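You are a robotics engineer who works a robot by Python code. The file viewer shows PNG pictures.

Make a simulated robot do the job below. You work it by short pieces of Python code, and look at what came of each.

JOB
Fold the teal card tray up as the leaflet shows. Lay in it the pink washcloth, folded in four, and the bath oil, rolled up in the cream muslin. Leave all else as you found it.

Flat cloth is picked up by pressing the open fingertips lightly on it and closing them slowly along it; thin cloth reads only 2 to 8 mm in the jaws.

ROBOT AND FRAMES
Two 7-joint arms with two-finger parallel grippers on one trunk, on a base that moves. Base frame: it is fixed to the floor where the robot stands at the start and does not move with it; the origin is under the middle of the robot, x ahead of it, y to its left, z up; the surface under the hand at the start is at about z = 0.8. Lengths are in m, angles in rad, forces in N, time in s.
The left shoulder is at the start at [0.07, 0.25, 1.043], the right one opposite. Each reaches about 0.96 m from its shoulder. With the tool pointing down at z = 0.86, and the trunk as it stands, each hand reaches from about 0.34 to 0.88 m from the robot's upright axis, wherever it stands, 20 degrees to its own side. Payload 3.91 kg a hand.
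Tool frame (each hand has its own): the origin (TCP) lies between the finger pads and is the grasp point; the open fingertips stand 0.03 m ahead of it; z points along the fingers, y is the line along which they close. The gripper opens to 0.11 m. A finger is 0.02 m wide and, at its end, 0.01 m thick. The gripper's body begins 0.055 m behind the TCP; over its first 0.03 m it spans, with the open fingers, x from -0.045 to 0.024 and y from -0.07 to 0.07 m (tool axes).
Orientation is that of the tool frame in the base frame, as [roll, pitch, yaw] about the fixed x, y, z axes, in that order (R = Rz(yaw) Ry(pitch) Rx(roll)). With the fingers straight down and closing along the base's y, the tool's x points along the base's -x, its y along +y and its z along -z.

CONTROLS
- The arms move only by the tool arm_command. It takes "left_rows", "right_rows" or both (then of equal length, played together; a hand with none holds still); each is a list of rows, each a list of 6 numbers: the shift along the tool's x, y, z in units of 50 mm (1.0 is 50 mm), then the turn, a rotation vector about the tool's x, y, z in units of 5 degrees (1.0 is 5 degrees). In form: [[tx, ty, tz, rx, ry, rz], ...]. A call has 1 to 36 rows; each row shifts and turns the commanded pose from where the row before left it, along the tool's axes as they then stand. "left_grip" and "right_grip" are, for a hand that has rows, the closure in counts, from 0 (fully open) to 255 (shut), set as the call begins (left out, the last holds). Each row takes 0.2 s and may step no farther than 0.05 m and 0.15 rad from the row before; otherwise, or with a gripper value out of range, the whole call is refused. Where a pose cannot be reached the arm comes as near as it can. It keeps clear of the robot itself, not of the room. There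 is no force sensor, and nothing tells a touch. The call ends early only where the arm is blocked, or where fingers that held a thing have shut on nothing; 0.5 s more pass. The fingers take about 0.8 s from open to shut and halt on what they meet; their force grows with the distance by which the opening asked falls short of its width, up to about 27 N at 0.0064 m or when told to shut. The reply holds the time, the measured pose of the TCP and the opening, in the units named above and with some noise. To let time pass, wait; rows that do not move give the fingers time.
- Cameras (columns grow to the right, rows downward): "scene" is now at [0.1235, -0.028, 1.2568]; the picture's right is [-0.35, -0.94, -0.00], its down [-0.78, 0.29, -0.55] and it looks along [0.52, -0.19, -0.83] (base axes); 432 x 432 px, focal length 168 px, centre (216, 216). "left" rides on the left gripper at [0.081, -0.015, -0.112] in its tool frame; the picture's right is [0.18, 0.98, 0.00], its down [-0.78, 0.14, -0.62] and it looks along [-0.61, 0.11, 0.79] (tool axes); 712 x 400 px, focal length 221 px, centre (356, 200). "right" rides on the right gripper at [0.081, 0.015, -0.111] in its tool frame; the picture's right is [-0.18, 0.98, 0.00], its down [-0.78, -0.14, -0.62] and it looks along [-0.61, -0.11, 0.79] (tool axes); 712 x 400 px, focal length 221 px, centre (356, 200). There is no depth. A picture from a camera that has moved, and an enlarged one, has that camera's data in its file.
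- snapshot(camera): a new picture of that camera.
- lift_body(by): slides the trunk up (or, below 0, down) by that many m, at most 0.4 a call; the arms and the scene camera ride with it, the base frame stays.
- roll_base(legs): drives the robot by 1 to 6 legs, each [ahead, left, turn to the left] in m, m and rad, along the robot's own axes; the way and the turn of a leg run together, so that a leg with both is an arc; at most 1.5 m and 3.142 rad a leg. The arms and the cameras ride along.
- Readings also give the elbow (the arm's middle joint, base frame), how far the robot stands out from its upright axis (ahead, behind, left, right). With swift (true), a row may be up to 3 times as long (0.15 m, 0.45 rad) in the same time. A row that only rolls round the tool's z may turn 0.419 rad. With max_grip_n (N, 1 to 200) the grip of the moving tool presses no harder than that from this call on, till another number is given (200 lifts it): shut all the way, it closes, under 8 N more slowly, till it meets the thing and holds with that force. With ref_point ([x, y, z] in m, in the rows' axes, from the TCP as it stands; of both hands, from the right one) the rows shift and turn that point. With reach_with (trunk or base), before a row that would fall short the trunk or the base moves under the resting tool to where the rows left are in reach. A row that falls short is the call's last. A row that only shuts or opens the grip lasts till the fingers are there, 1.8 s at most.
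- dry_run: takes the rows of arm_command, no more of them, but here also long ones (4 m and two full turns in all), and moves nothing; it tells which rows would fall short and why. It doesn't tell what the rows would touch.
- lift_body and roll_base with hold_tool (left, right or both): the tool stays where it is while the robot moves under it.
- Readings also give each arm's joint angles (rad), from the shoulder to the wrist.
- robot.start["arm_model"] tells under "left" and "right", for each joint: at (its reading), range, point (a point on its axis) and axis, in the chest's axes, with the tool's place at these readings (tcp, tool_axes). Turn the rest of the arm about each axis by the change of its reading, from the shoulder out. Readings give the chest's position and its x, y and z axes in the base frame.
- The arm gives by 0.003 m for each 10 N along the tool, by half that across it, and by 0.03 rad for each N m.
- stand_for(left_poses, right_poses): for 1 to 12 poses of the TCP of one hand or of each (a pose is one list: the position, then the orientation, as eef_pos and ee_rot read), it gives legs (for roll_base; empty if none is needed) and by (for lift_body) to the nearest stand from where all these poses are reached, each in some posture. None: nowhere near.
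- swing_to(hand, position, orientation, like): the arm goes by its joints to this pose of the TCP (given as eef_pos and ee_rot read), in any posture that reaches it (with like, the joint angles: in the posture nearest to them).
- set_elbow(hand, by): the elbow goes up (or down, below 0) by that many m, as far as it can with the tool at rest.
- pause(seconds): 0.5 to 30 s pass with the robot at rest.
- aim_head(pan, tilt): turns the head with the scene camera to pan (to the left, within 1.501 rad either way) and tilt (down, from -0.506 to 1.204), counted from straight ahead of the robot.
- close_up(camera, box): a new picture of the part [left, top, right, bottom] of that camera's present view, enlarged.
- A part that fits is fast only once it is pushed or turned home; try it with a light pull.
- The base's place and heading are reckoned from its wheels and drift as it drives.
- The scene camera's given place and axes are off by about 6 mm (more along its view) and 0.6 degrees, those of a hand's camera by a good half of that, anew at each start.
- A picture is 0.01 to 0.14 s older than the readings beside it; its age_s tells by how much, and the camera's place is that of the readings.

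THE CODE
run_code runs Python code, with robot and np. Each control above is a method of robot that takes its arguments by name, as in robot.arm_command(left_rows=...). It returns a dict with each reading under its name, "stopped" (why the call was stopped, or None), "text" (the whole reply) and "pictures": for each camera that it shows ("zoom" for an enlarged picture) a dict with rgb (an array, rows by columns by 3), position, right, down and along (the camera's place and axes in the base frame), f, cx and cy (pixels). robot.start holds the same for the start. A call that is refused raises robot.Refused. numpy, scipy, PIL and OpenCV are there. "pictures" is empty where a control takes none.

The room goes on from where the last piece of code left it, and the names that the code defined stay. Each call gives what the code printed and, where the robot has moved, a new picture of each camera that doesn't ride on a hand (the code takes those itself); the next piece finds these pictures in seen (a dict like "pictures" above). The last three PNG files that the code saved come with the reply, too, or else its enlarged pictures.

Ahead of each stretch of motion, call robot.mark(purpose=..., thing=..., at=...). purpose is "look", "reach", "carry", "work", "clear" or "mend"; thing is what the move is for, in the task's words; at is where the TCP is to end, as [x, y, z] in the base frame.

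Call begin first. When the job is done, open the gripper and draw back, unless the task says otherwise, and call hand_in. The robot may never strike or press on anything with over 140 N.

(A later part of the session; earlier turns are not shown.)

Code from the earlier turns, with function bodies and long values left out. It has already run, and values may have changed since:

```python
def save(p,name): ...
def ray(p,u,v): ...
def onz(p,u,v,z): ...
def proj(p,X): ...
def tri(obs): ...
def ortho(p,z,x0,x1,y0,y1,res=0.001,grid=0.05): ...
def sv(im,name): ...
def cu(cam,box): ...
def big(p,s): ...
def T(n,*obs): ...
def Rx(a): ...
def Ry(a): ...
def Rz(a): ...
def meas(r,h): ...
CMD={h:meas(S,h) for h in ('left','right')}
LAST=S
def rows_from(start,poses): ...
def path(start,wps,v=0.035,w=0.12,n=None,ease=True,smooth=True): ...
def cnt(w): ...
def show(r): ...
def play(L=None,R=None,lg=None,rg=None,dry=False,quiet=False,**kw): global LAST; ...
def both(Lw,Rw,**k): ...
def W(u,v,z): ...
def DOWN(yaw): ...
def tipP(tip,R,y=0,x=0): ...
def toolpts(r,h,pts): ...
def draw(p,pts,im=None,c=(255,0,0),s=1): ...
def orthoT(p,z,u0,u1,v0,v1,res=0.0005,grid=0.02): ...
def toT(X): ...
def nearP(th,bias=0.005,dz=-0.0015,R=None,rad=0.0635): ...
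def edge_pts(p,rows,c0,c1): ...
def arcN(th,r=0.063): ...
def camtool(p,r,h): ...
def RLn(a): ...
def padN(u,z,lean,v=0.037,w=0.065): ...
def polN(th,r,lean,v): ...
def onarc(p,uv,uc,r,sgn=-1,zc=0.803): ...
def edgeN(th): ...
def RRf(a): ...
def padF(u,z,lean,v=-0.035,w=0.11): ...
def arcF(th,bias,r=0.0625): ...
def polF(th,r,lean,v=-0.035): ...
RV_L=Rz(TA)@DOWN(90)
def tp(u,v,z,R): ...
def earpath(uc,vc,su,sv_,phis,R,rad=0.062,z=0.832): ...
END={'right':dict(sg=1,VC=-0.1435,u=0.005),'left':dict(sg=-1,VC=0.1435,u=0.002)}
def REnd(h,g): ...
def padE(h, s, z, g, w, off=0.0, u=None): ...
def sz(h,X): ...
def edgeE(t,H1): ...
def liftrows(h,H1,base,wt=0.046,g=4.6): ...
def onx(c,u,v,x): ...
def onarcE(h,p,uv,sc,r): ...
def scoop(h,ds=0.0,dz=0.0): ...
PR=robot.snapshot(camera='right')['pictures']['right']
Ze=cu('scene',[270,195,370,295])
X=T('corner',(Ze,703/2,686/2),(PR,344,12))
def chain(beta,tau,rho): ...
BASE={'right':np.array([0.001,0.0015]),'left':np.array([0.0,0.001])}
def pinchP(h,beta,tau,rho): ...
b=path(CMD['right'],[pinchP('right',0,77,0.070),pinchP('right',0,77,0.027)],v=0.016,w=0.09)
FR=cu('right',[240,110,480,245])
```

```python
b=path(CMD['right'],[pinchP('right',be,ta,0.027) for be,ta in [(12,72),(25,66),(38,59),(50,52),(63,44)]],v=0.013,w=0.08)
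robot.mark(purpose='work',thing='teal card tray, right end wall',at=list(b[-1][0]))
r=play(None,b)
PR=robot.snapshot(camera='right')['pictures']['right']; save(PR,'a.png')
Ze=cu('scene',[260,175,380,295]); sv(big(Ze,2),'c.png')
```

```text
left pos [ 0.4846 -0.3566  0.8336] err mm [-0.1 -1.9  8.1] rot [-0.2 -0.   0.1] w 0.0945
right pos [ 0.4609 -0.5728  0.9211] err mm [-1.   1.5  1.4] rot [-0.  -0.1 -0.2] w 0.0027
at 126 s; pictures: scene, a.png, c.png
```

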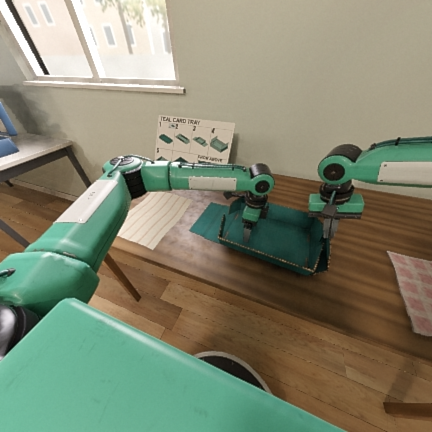

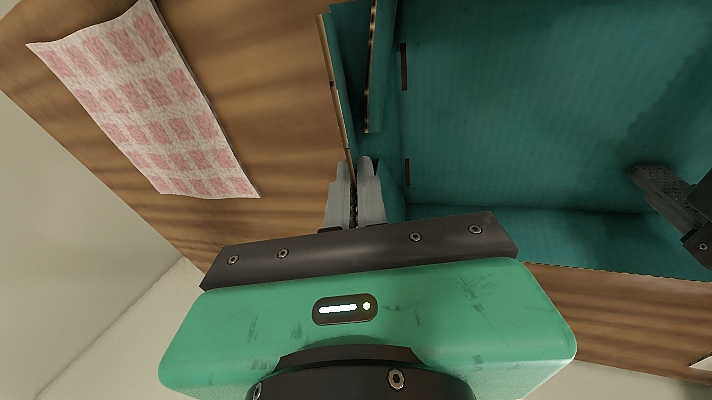

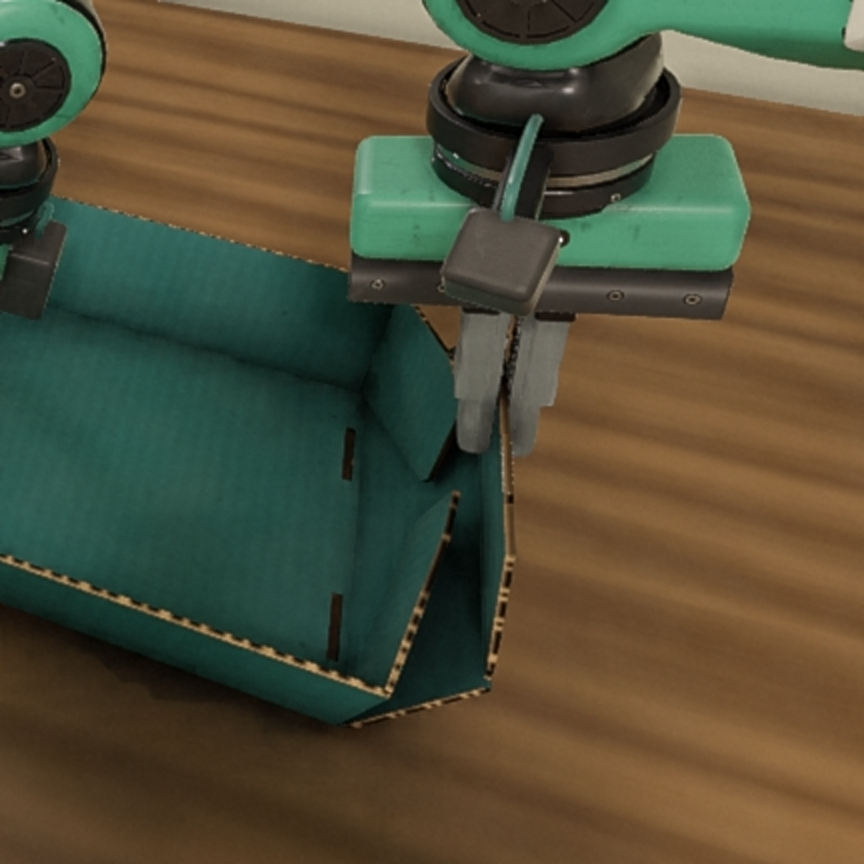

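```python
Wd=0.10
b=path(CMD['right'],[padE('right',s,z,g,Wd) for s,z,g in [(-0.088,0.088,3),(-0.098,0.06,22),(-0.095,0.028,42),(-0.076,0.010,54)]],v=0.02,w=0.12)
play(None,b,dry=True)
robot.mark(purpose='reach',thing='teal card tray, right end wall',at=list(b[-1][0]))
r=play(None,b,rg=Wd,max_grip_n=200)
PR=robot.snapshot(camera='right')['pictures']['right']; save(PR,'a.png')
Ze=cu('scene',[260,175,380,295]); sv(big(Ze,2),'c.png')
```

```text
12 rows: every row is in reach
left pos [ 0.4846 -0.3567  0.8335] err mm [-0.1 -2.   8. ] rot [-0.1 -0.   0.1] w 0.0945
right pos [ 0.4541 -0.6306  0.872 ] err mm [-1.1  1.   1.4] rot [-0.3 -0.2 -0.1] w 0.1
at 128 s; pictures: scene, a.png, c.png
```

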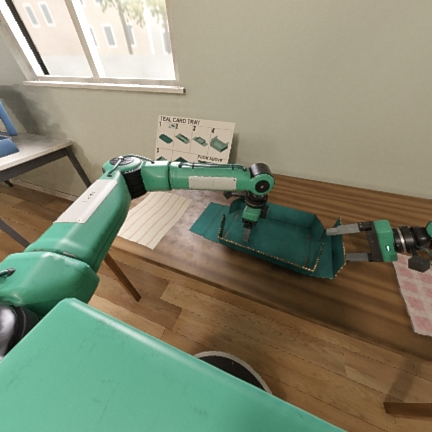

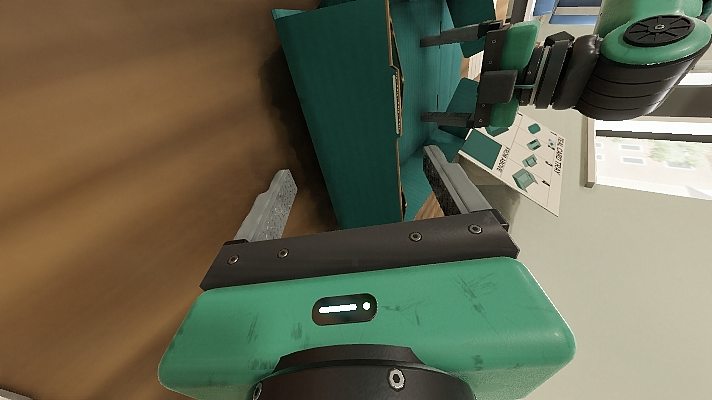

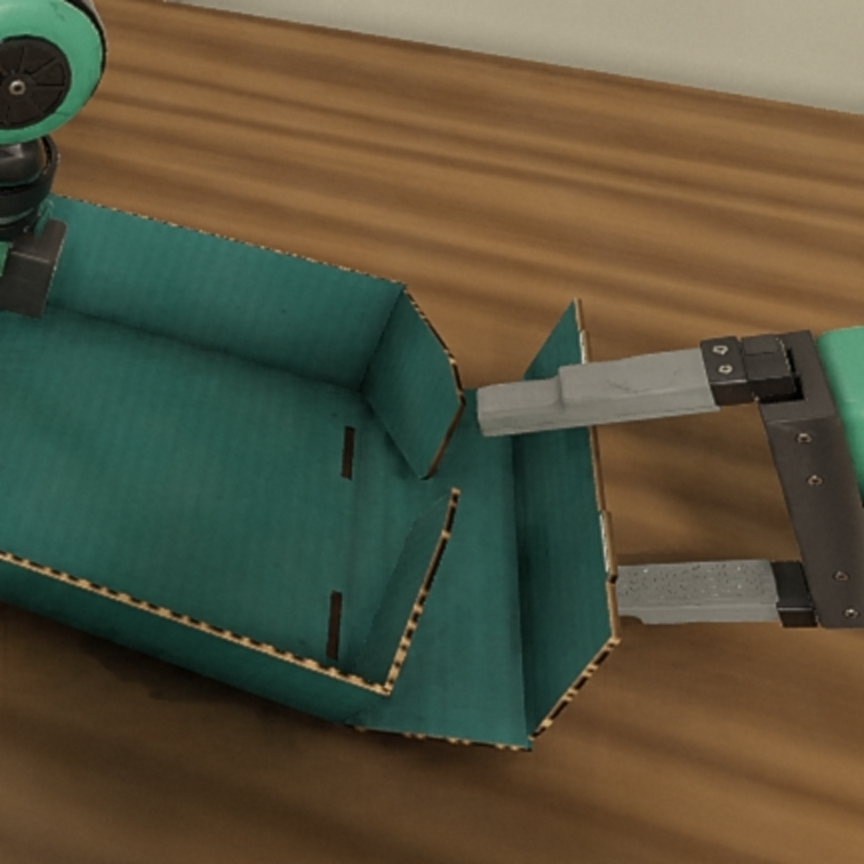

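```python
for uv in [(272,9),(305,120),(337,225)]: print(onarcE('right',PR,uv,0,0.0635))
X=T('H1',(Ze,529/2,750/2),(PR,272,9)); print(sz('right',X))
X=T('edge',(Ze,617/2,640/2),(PR,388,0)); print(sz('right',X))
X=T('tab',(Ze,607/2,512/2),(PR,399,135)); print(sz('right',X))
```

```text
[array([-0.0563,  0.0293, -0.0913]), array([ 0.0157, -0.0615, -0.102 ])]
[array([-0.0569,  0.0282, -0.0353]), array([ 0.0136, -0.062 , -0.0038])]
[array([-0.0575,  0.027 ,  0.063 ]), array([ 0.0113, -0.0625,  0.1662])]
H1 [ 0.3568 -0.6073  0.8288] [array([-3.2, -7.2]), array([-10. ,  -9.5])]
[-0.05823587  0.02631788 -0.09559199]
edge [ 0.3656 -0.6095  0.8957] [array([-1.3, -7.6]), array([-10.3, -13.1])]
[-0.05938639  0.09318211 -0.08656677]
tab [ 0.4179 -0.616   0.8997] [array([ 0.5, -1.8]), array([-2. , -2.1])]
[-0.05975338  0.0972065  -0.0338594 ]
at 128 s; pictures: none, as the robot has not moved
```

```python
def padB(h,s,z,g,w): return padE(h,s-BASE[h][0],z-BASE[h][1],g,w)
def pol(h,a,r,g,w): return padB(h,-r*np.cos(np.radians(a)),r*np.sin(np.radians(a)),g,w)
b=path(CMD['right'],[padB('right',-0.058,0.012,54,Wd),pol('right',22,0.049,54,Wd)]+[pol('right',a,0.047,54,Wd) for a in (38,54,70,84)],v=0.013)
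robot.mark(purpose='work',thing='teal card tray, right end wall',at=list(b[-1][0]))
r=play(None,b)
PR=robot.snapshot(camera='right')['pictures']['right']; save(PR,'a.png')
Ze=cu('scene',[260,175,380,295]); sv(big(Ze,2),'c.png')
```

```text
left pos [ 0.4846 -0.3567  0.8335] err mm [-0.1 -2.   8. ] rot [-0.1 -0.   0.1] w 0.0945
right pos [ 0.4621 -0.5622  0.9066] err mm [-1.3 -0.2  0.8] rot [-0.2  0.  -0.2] w 0.1008
at 131 s; pictures: scene, a.png, c.png
```

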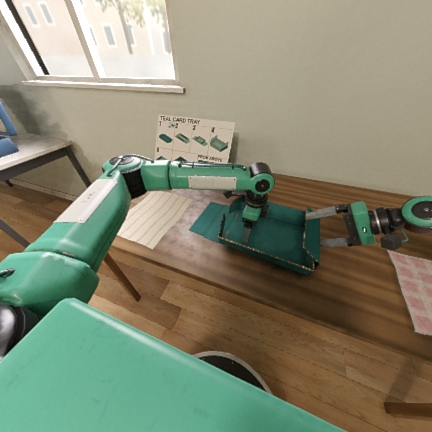

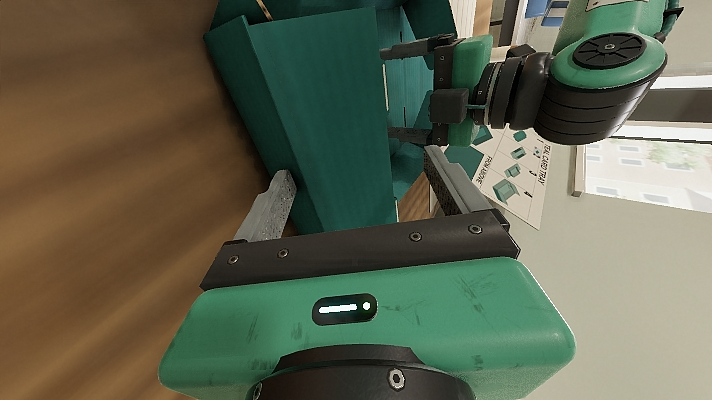

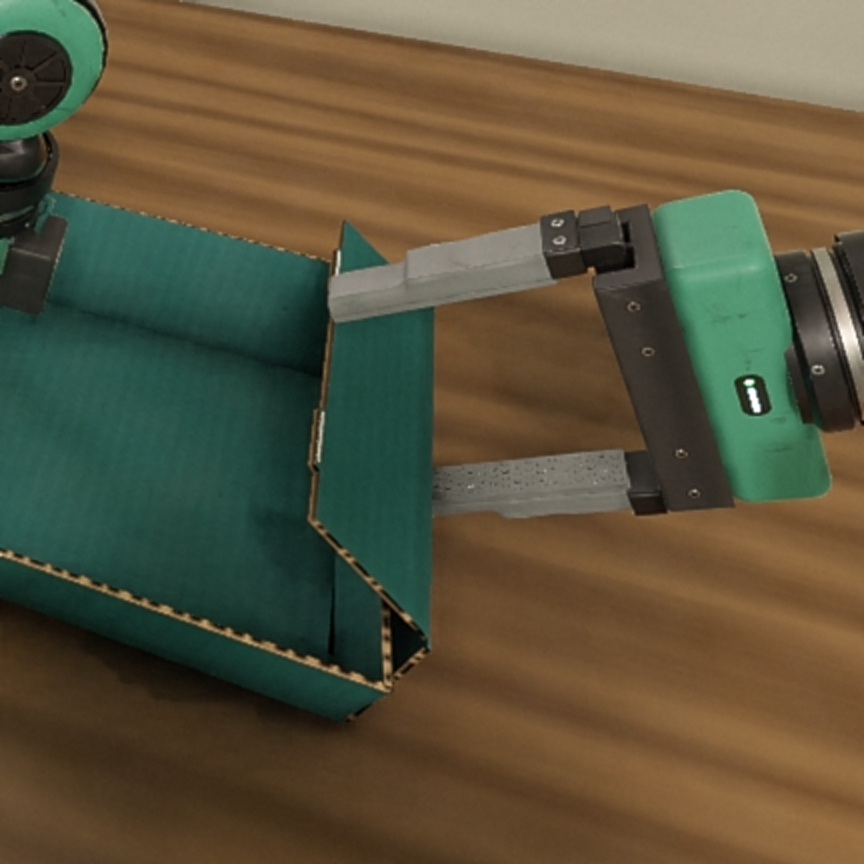

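```python
X=T('H1',(Ze,428/2,650/2),(PR,203,37)); print(sz('right',X))
X=T('edge',(Ze,312/2,518/2),(PR,374,7)); print(sz('right',X))
for uv in [(203,37),(240,115),(300,228)]: print(onarcE('right',PR,uv,0,0.0635))
print([sz('right',x).round(4) for x in toolpts(LAST,'right',[[0,-0.0504,0.03],[0,0.0504,0.03]])])
FR=cu('right',[160,0,420,240]); sv(big(FR,2),'b.png')
sv(big(cu('scene',[295,235,330,280]),2),'c.png')
```

```text
H1 [ 0.3705 -0.5678  0.8466] [array([0.3, 0.3]), array([0.7, 0.4])]
[-0.01740012  0.04409485 -0.08657554]
edge [ 0.3783 -0.5061  0.9033] [array([-0.8, -4.8]), array([-5.5, -5.4])]
[ 0.04479323  0.10075136 -0.08603034]
[array([-0.0244,  0.0586, -0.0858]), array([ 0.0289, -0.0565, -0.0935])]
[array([-0.0249,  0.0584, -0.052 ]), array([ 0.0279, -0.057 , -0.0285])]
[array([-0.0224,  0.0594,  0.0361]), array([ 0.0325, -0.0545,  0.1404])]
[array([-0.0068,  0.0457,  0.0037]), array([0.0528, 0.127 , 0.0039])]
at 131 s; pictures: b.png, c.png
```

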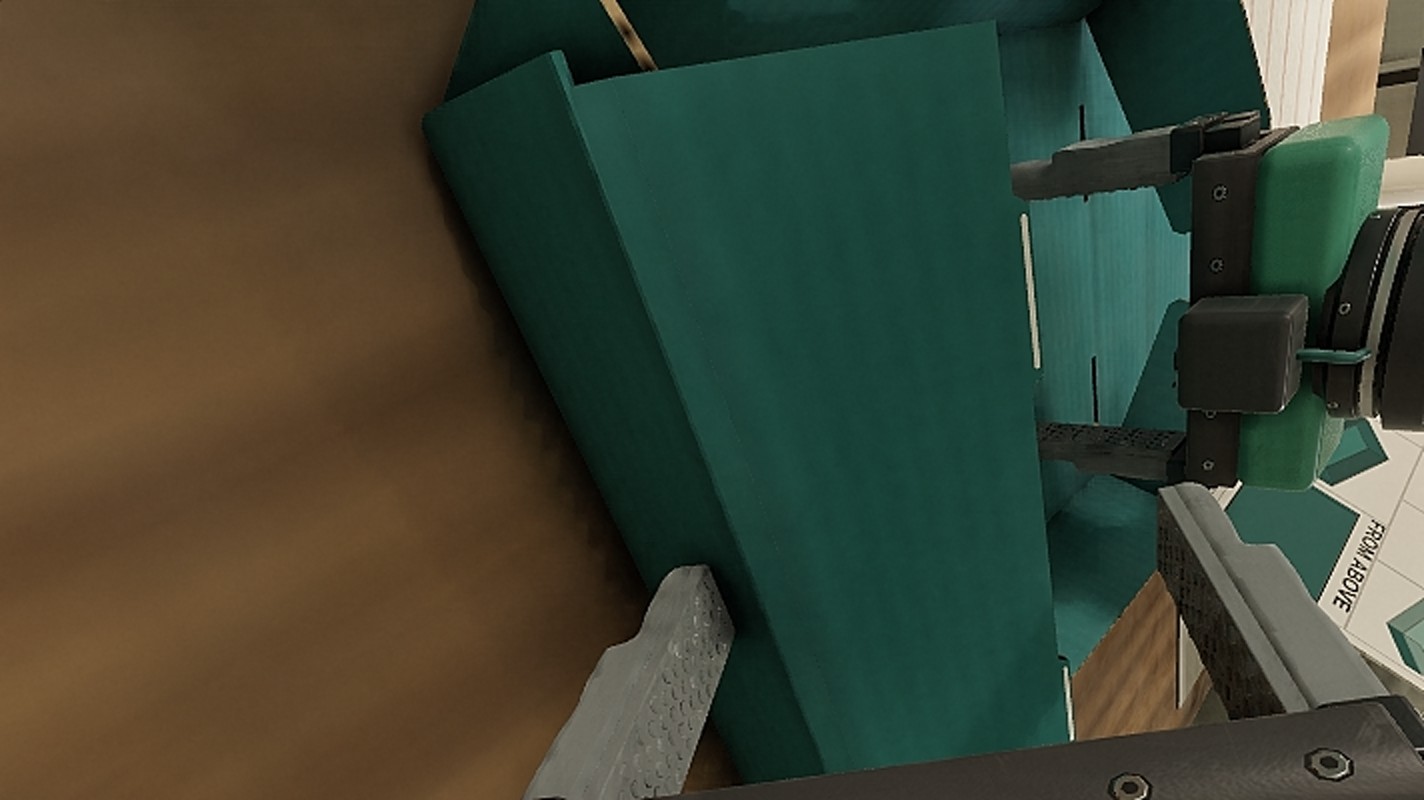

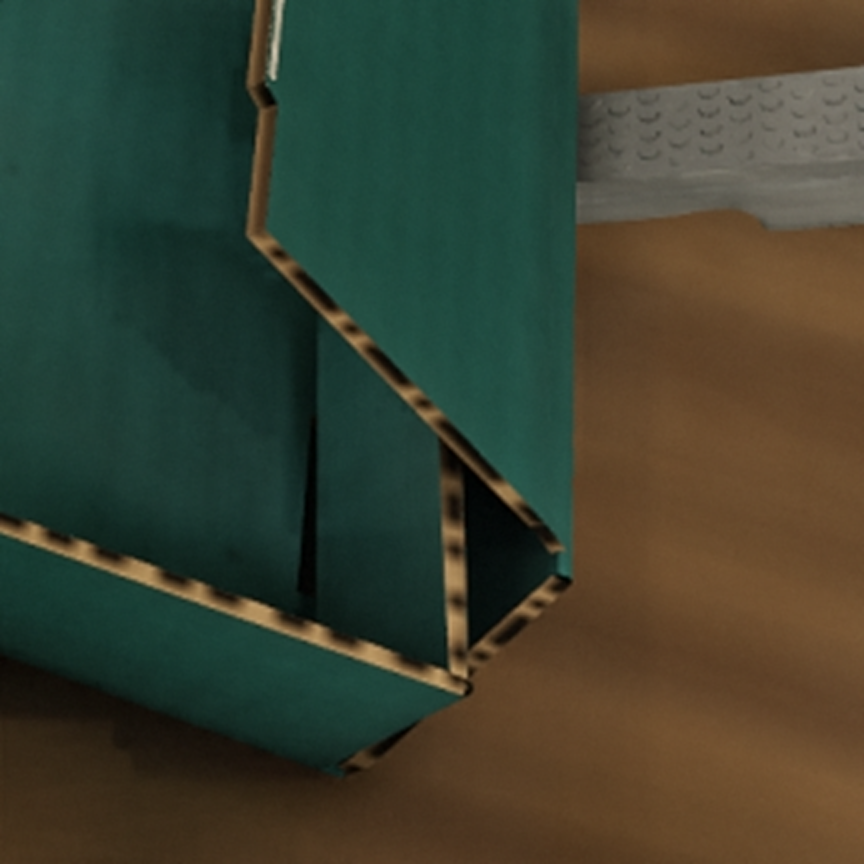

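```python
robot.mark(purpose='work',thing='teal card tray, right inner wall',at=list(padB('right',-0.002,0.042,31,0.05)[0]))
r=play(None,[padB('right',-0.008,0.044,54,0.07)],rg=0.074,quiet=True)
b=[padB('right',-0.006,0.044,54,0.05)]
b+=path(b[-1],[padB('right',-0.002,0.044,45,0.05),padB('right',-0.002,0.042,31,0.05)],v=0.012,w=0.07)
r=play(None,b,rg=0.05)
PR=robot.snapshot(camera='right')['pictures']['right']; save(PR,'a.png')
Ze=cu('scene',[270,195,360,285]); sv(big(Ze,2),'c.png')
```

```text
left pos [ 0.4846 -0.3566  0.8335] err mm [-0.1 -1.9  8. ] rot [-0.2 -0.   0.1] w 0.0945
right pos [ 0.4626 -0.5573  0.8848] err mm [-1.2  0.9  3.2] rot [ 0.3 -0.2 -0.1] w 0.0503
at 133 s; pictures: scene, a.png, c.png
```

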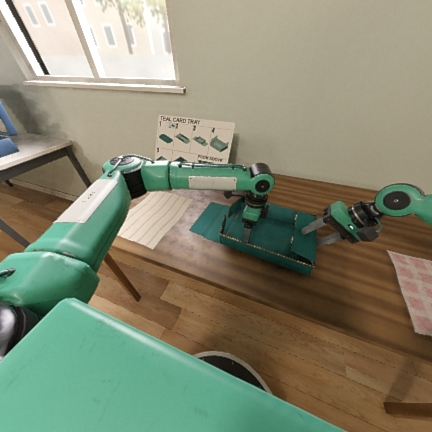

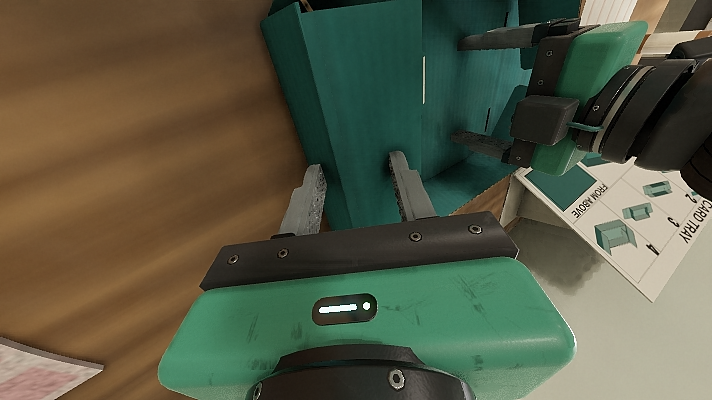

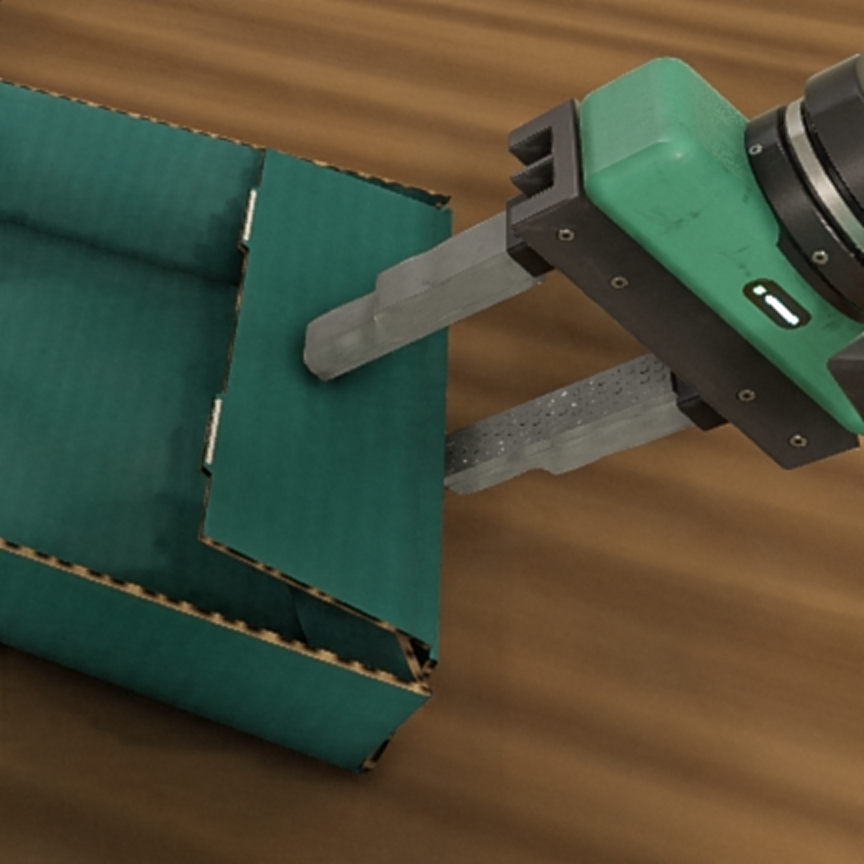

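```python
Zg=cu('scene',[285,240,325,280]); sv(big(Zg,2.2),'c.png')
Zh=cu('scene',[290,200,330,240]); sv(big(Zh,2.2),'b.png')
PL=robot.snapshot(camera='left')['pictures']['left']; save(PL,'a.png')
print([sz('right',x).round(4) for x in toolpts(LAST,'right',[[0,-0.025,0.03],[0,0.025,0.03]])])
```

```text
[array([-0.002 ,  0.0437,  0.0038]), array([0.0407, 0.0697, 0.0038])]
at 133 s; pictures: c.png, b.png, a.png
```

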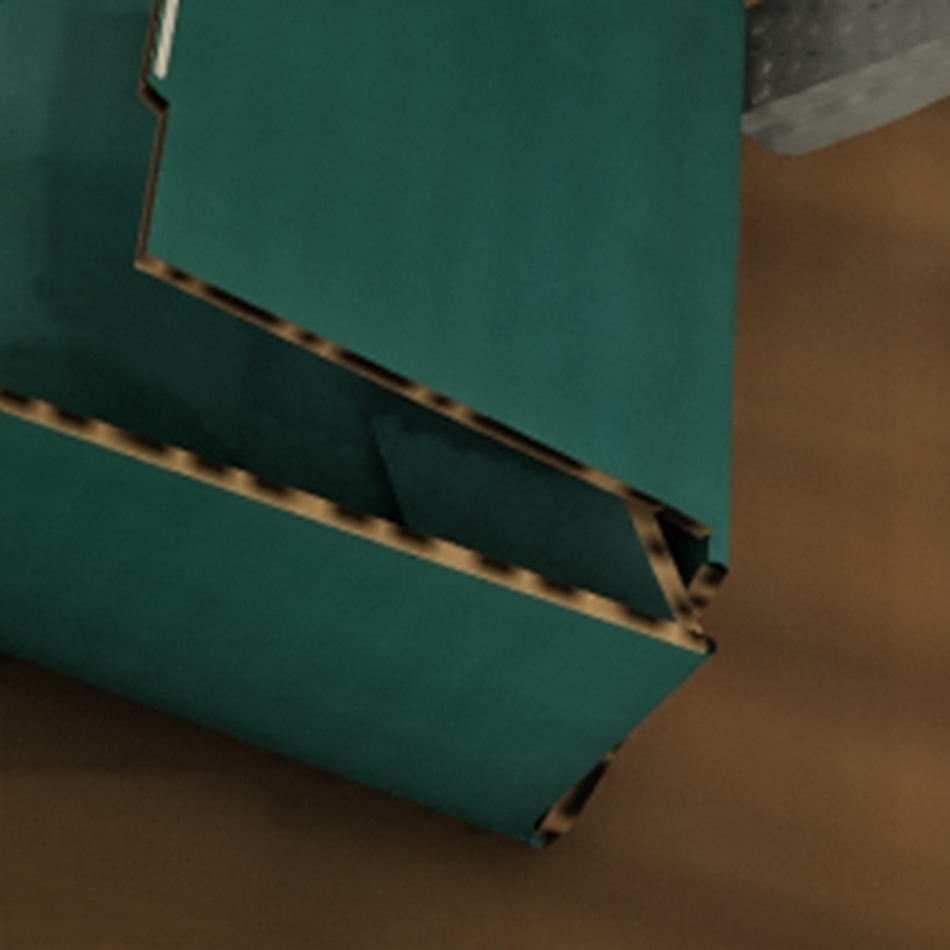

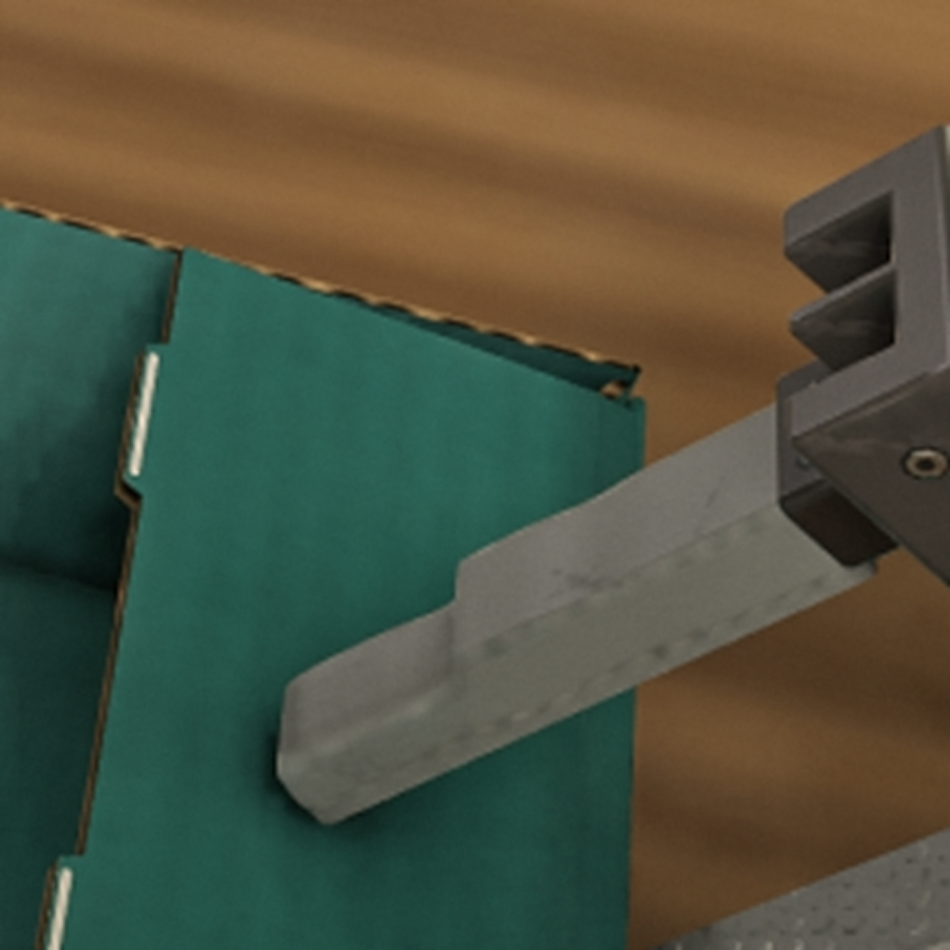

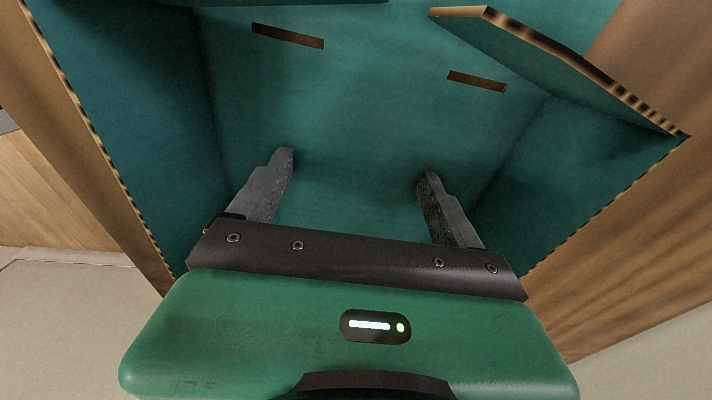

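```python
b=path(CMD['right'],[padB('right',-0.002,0.039,20,0.05),padB('right',-0.002,0.036,12,0.05)],v=0.01,w=0.06)
robot.mark(purpose='work',thing='teal card tray, right inner wall',at=list(b[-1][0]))
r=play(None,b)
PR=robot.snapshot(camera='right')['pictures']['right']; save(PR,'a.png')
Ze=cu('scene',[270,195,360,285]); sv(big(Ze,2),'c.png')
Zg=cu('scene',[285,240,325,280]); sv(big(Zg,2.2),'b.png')
print([sz('right',x).round(4) for x in toolpts(LAST,'right',[[0,-0.025,0.03],[0,0.025,0.03]])])
```

```text
left pos [ 0.4846 -0.3568  0.8335] err mm [-0.1 -2.1  8. ] rot [-0.  -0.1  0.1] w 0.0945
right pos [ 0.4637 -0.5499  0.8893] err mm [-1.6 -3.8 17.8] rot [ 1.3 -0.7 -0.2] w 0.0483
[array([-0.0062,  0.0518,  0.0042]), array([0.0425, 0.0634, 0.0042])]
at 135 s; pictures: scene, a.png, c.png, b.png
```

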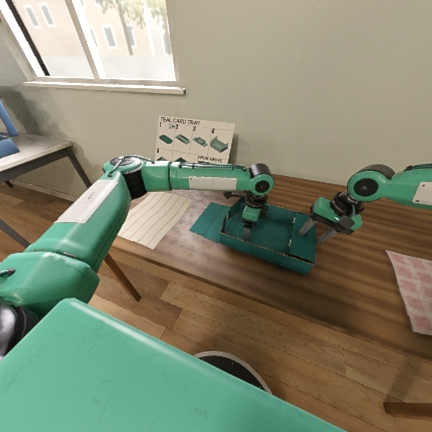

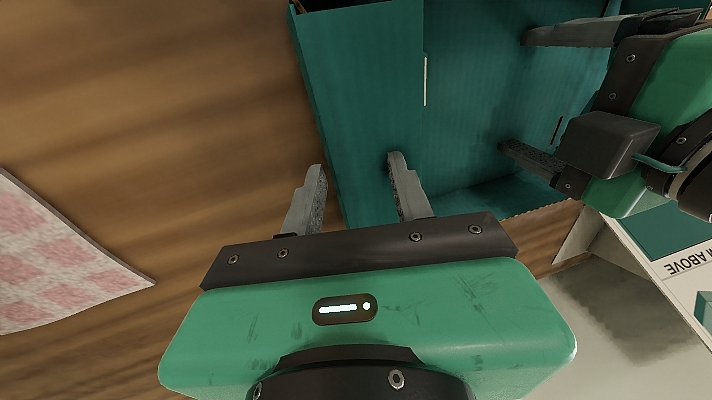

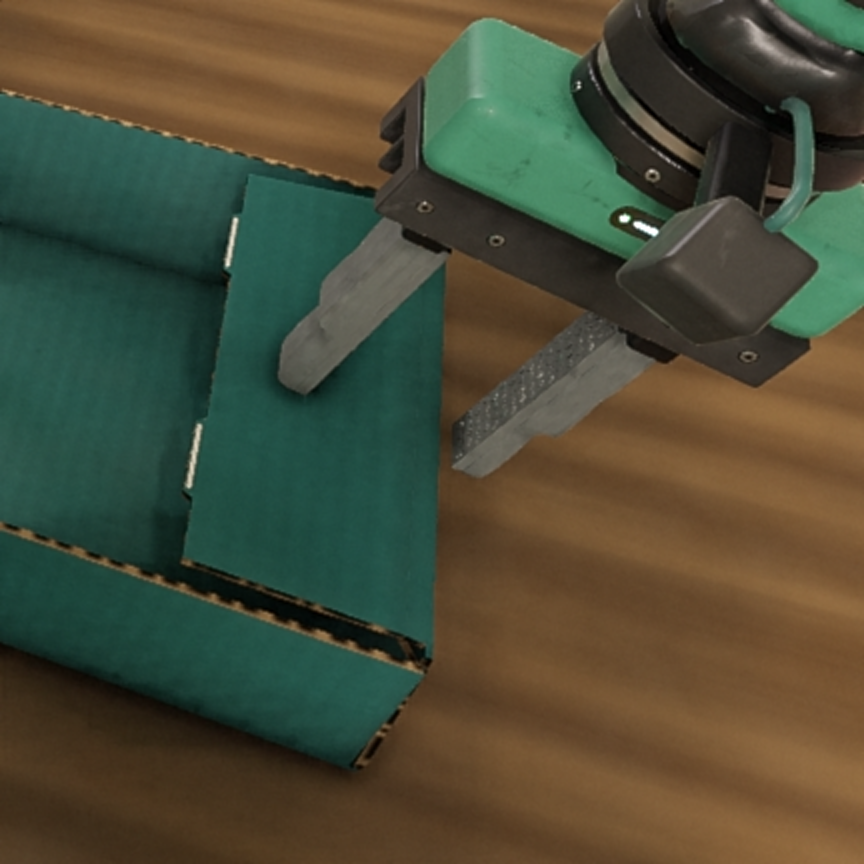

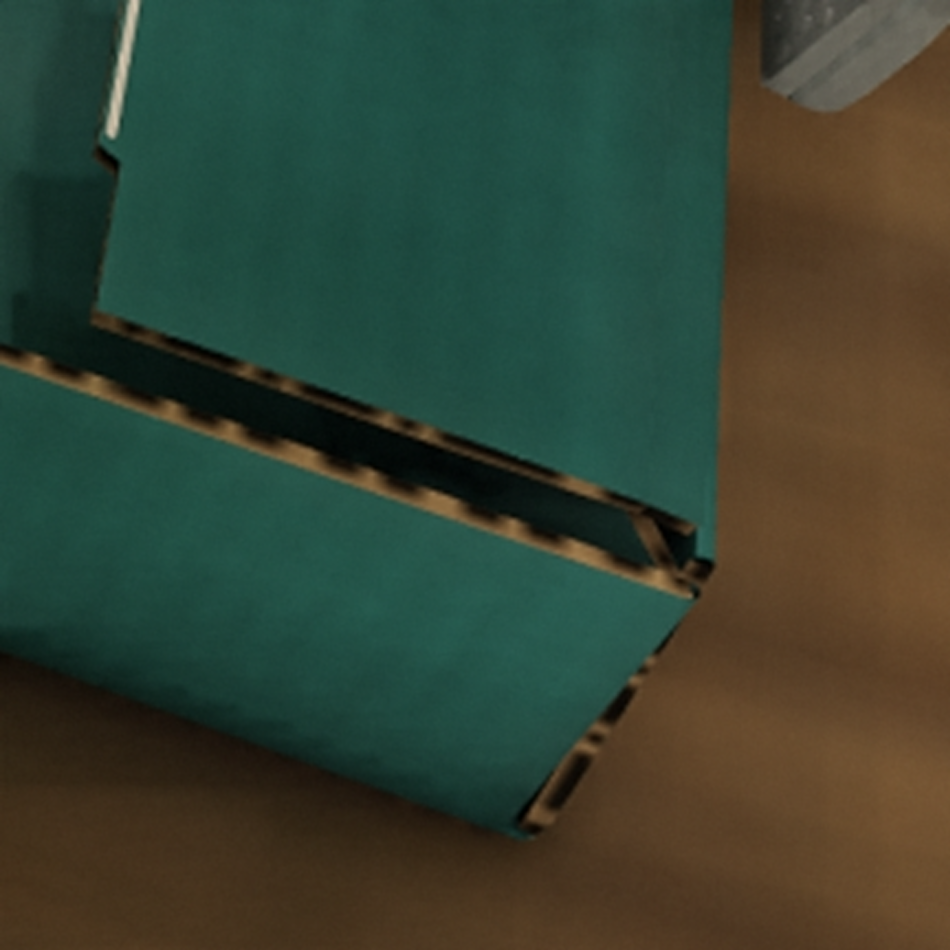

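```python
b=path(CMD['right'],[padB('right',-0.0045,0.0495,13,0.05)],n=2)
robot.mark(purpose='mend',thing='teal card tray, right inner wall',at=list(b[-1][0]))
r=play(None,b)
a=path(CMD['left'],[tp(0.002,0.066,0.84,RV_L),tp(0.002,0.10,0.877,RV_L),tp(0.002,0.148,0.874,RV_L)],v=0.028)
robot.mark(purpose='mend',thing='teal card tray, left ears',at=list(a[-1][0]))
r=play(a,lg=0.075)
PL=robot.snapshot(camera='left')['pictures']['left']; save(PL,'a.png')
Ze=cu('scene',[190,180,340,290]); sv(big(Ze,2.5),'c.png')
```

```text
left pos [ 0.4846 -0.3566  0.8335] err mm [-0.1 -1.9  8. ] rot [-0.2 -0.   0.1] w 0.0945
right pos [ 0.4638 -0.5494  0.8896] err mm [-1.1 -0.3  4.2] rot [ 0.3 -0.3 -0.2] w 0.0495
left pos [ 0.4942 -0.2692  0.9048] err mm [-0.5  0.1  0.8] rot [-0.2  0.   0. ] w 0.0755
right pos [ 0.4642 -0.5482  0.8894] err mm [-0.7  0.9  4. ] rot [-0.1 -0.3 -0.2] w 0.05
at 138 s; pictures: scene, a.png, c.png
```

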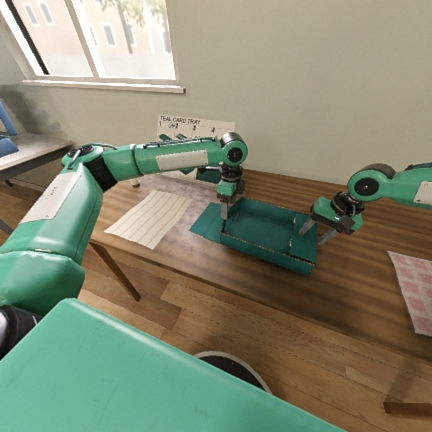

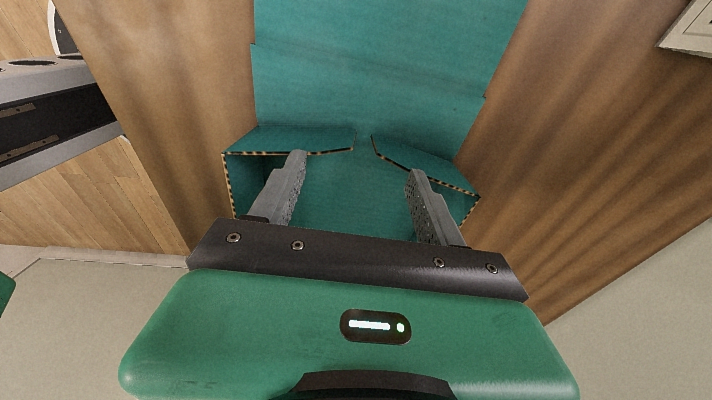

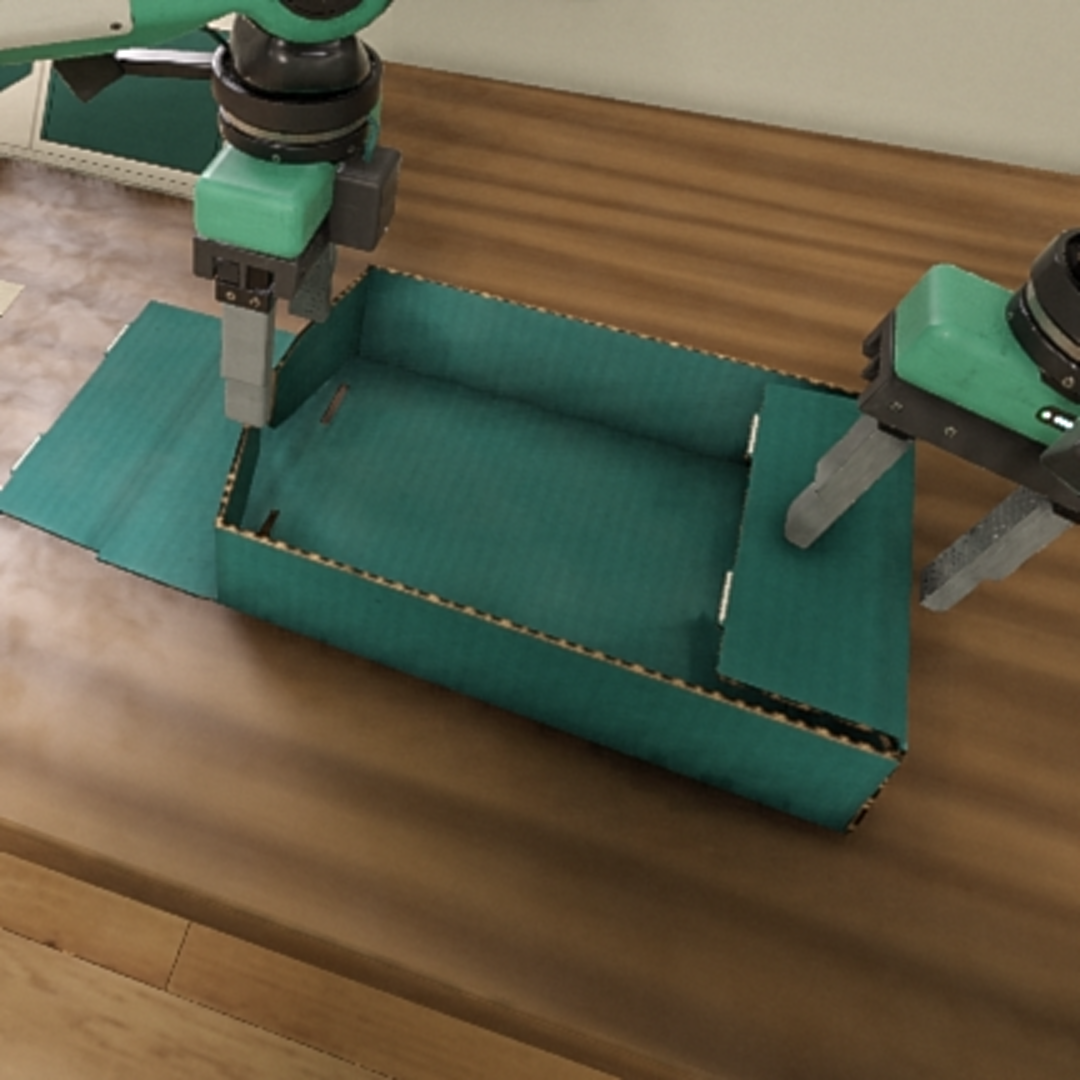

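```python
for n,uv in dict(nroot=(223,153),nmid=(270,153),nch=(310,153),froot=(479,197),fmid=(445,184),fch=(404,168)).items(): print(n,toT(onz(PL,*uv,0.863)).round(4))
print([toT(x).round(4) for x in toolpts(LAST,'left',[[0,-0.042,0.03],[0,0.042,0.03]])])
X=T('nroot',(Ze,219/2.5,522/2.5),(PL,223,153)); print(toT(X))
X=T('froot',(Ze,372/2.5,267/2.5),(PL,479,197)); print(toT(X))
X=T('nch',(Ze,243/2.5,432/2.5),(PL,310,153)); print(toT(X))
```

```text
nroot [-0.0987  0.1385  0.863 ]
nmid [-0.0637  0.1448  0.863 ]
nch [-0.0339  0.1502  0.863 ]
froot [0.1138 0.1342 0.863 ]
fmid [0.0787 0.1418 0.863 ]
fch [0.0402 0.1504 0.863 ]
[array([-0.0405,  0.1479,  0.8748]), array([0.0435, 0.1479, 0.8748])]
nroot [ 0.3924 -0.268   0.861 ] [array([ 0.1, -0. ]), array([-0.1, -0.1])]
[-0.09984191  0.1373631   0.86096926]
froot [ 0.6036 -0.2958  0.8615] [array([ 0.6, -0.9]), array([-1.2, -1.3])]
[0.11323535 0.13441887 0.8615293 ]
nch [ 0.4571 -0.2633  0.8574] [array([ 2. , -0.8]), array([-1.8, -3. ])]
[-0.03610262  0.1495915   0.85735366]
at 138 s; pictures: none, as the robot has not moved
```

```python
a=path(CMD['left'],[tp(0.005,0.149,0.856,RV_L)],v=0.006)
robot.mark(purpose='mend',thing='teal card tray, left ears',at=list(a[-1][0]))
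r=play(a)
b=path(CMD['right'],[padB('right',-0.003,0.049,26,0.05)],n=4)
robot.mark(purpose='mend',thing='teal card tray, right inner wall',at=list(b[-1][0]))
r=play(None,b)
PL=robot.snapshot(camera='left')['pictures']['left']; save(PL,'a.png')
Ze=cu('scene',[190,180,340,290]); sv(big(Ze,2.5),'c.png')
Zg=cu('scene',[285,240,325,280]); sv(big(Zg,2.2),'b.png')
```

```text
left pos [ 0.4965 -0.2694  0.8935] err mm [-1.3 -0.7  7.5] rot [-0.1  0.   0.1] w 0.0747
right pos [ 0.464  -0.5482  0.8892] err mm [-0.9  0.9  3.8] rot [-0.2 -0.4 -0.3] w 0.0498
left pos [ 0.4972 -0.2691  0.8924] err mm [-0.6 -0.4  6.4] rot [-0.  -0.2  0.1] w 0.0737
right pos [ 0.4633 -0.5543  0.8893] err mm [-0.8  1.6  1.4] rot [-0.2  0.   0. ] w 0.0503
at 140 s; pictures: scene, a.png, c.png, b.png
```

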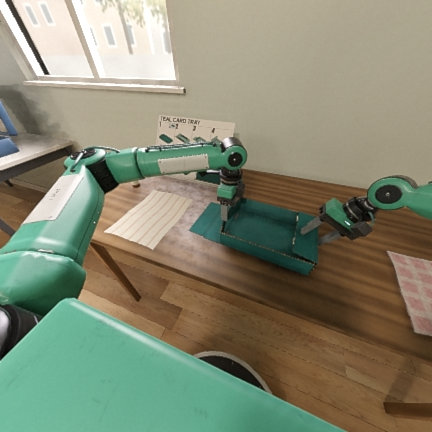

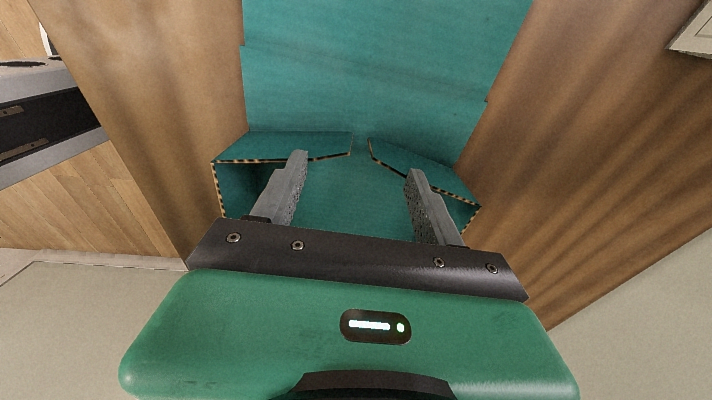

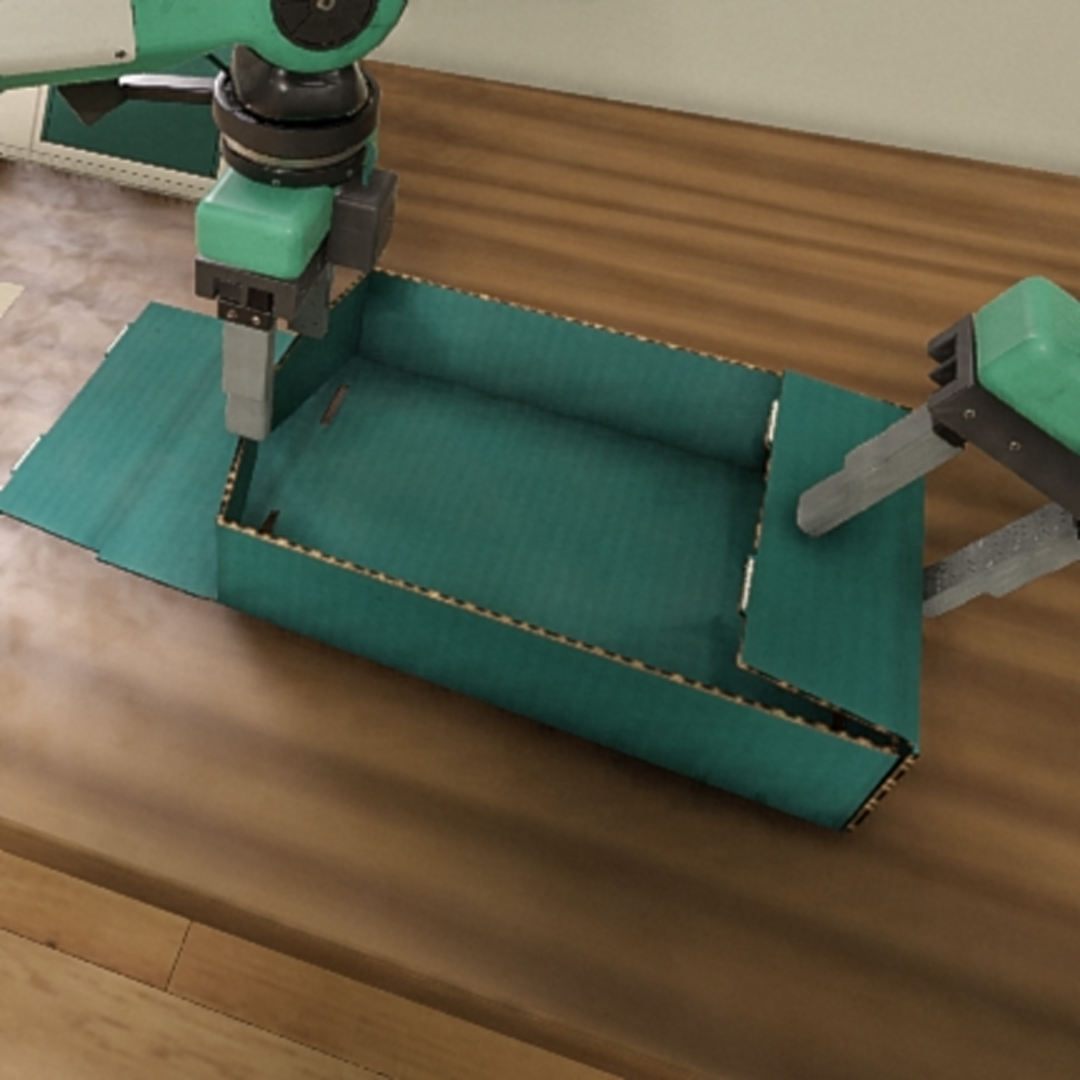

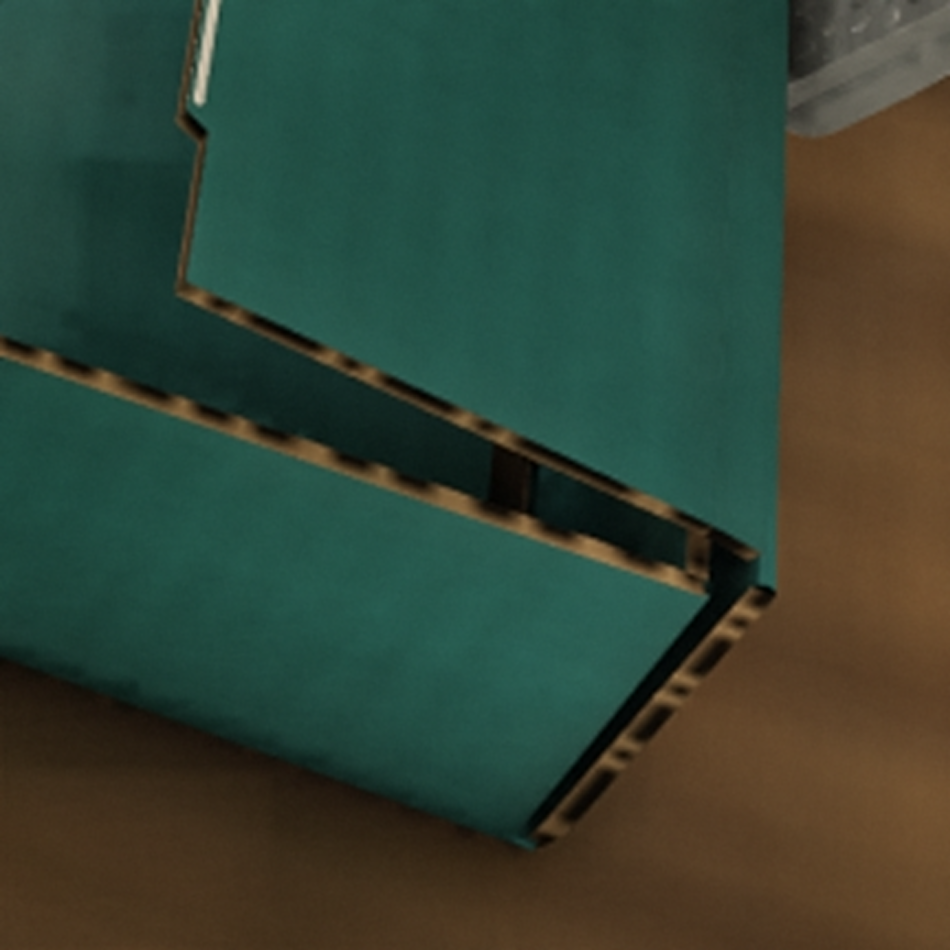

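```python
b=path(CMD['right'],[padB('right',-0.001,0.045,21,0.05),padB('right',-0.001,0.042,14,0.05)],n=4)
a=path(CMD['left'],[tp(0.005,0.149,0.8585,RV_L)],n=4)
robot.mark(purpose='work',thing='teal card tray, right inner wall',at=list(b[-1][0]))
r=play(a,b)
print([sz('right',x).round(4) for x in toolpts(LAST,'right',[[0,-0.025,0.03],[0,0.025,0.03]])])
ok=meas(r,'right')[0][2]-CMD['right'][0][2]<0.005
if ok:
    b=path(CMD['right'],[padB('right',-0.001,0.036,6,0.05),padB('right',-0.001,0.031,1,0.05)],n=4)
    r=play(None,b)
    print([sz('right',x).round(4) for x in toolpts(LAST,'right',[[0,-0.025,0.03],[0,0.025,0.03]])])
PR=robot.snapshot(camera='right')['pictures']['right']; save(PR,'a.png')
Ze=cu('scene',[270,195,360,285]); sv(big(Ze,2),'c.png')
```

```text
left pos [ 0.4974 -0.2691  0.8924] err mm [-0.4 -0.4  3.9] rot [-0.1 -0.2  0.1] w 0.0745
right pos [ 0.464  -0.5445  0.8803] err mm [-1.2  1.8  2.1] rot [-0.1 -0.1 -0.2] w 0.05
[array([-0.0004,  0.0427,  0.0036]), array([0.0481, 0.0547, 0.0037])]
left pos [ 0.4974 -0.2691  0.8924] err mm [-0.4 -0.4  3.9] rot [-0.1 -0.2  0.1] w 0.0745
right pos [ 0.4651 -0.5369  0.8654] err mm [-1.   1.9  3. ] rot [-0.1 -0.3 -0. ] w 0.05
[array([-0.0002,  0.0325,  0.0039]), array([0.0498, 0.0333, 0.0039])]
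at 143 s; pictures: scene, a.png, c.png
```

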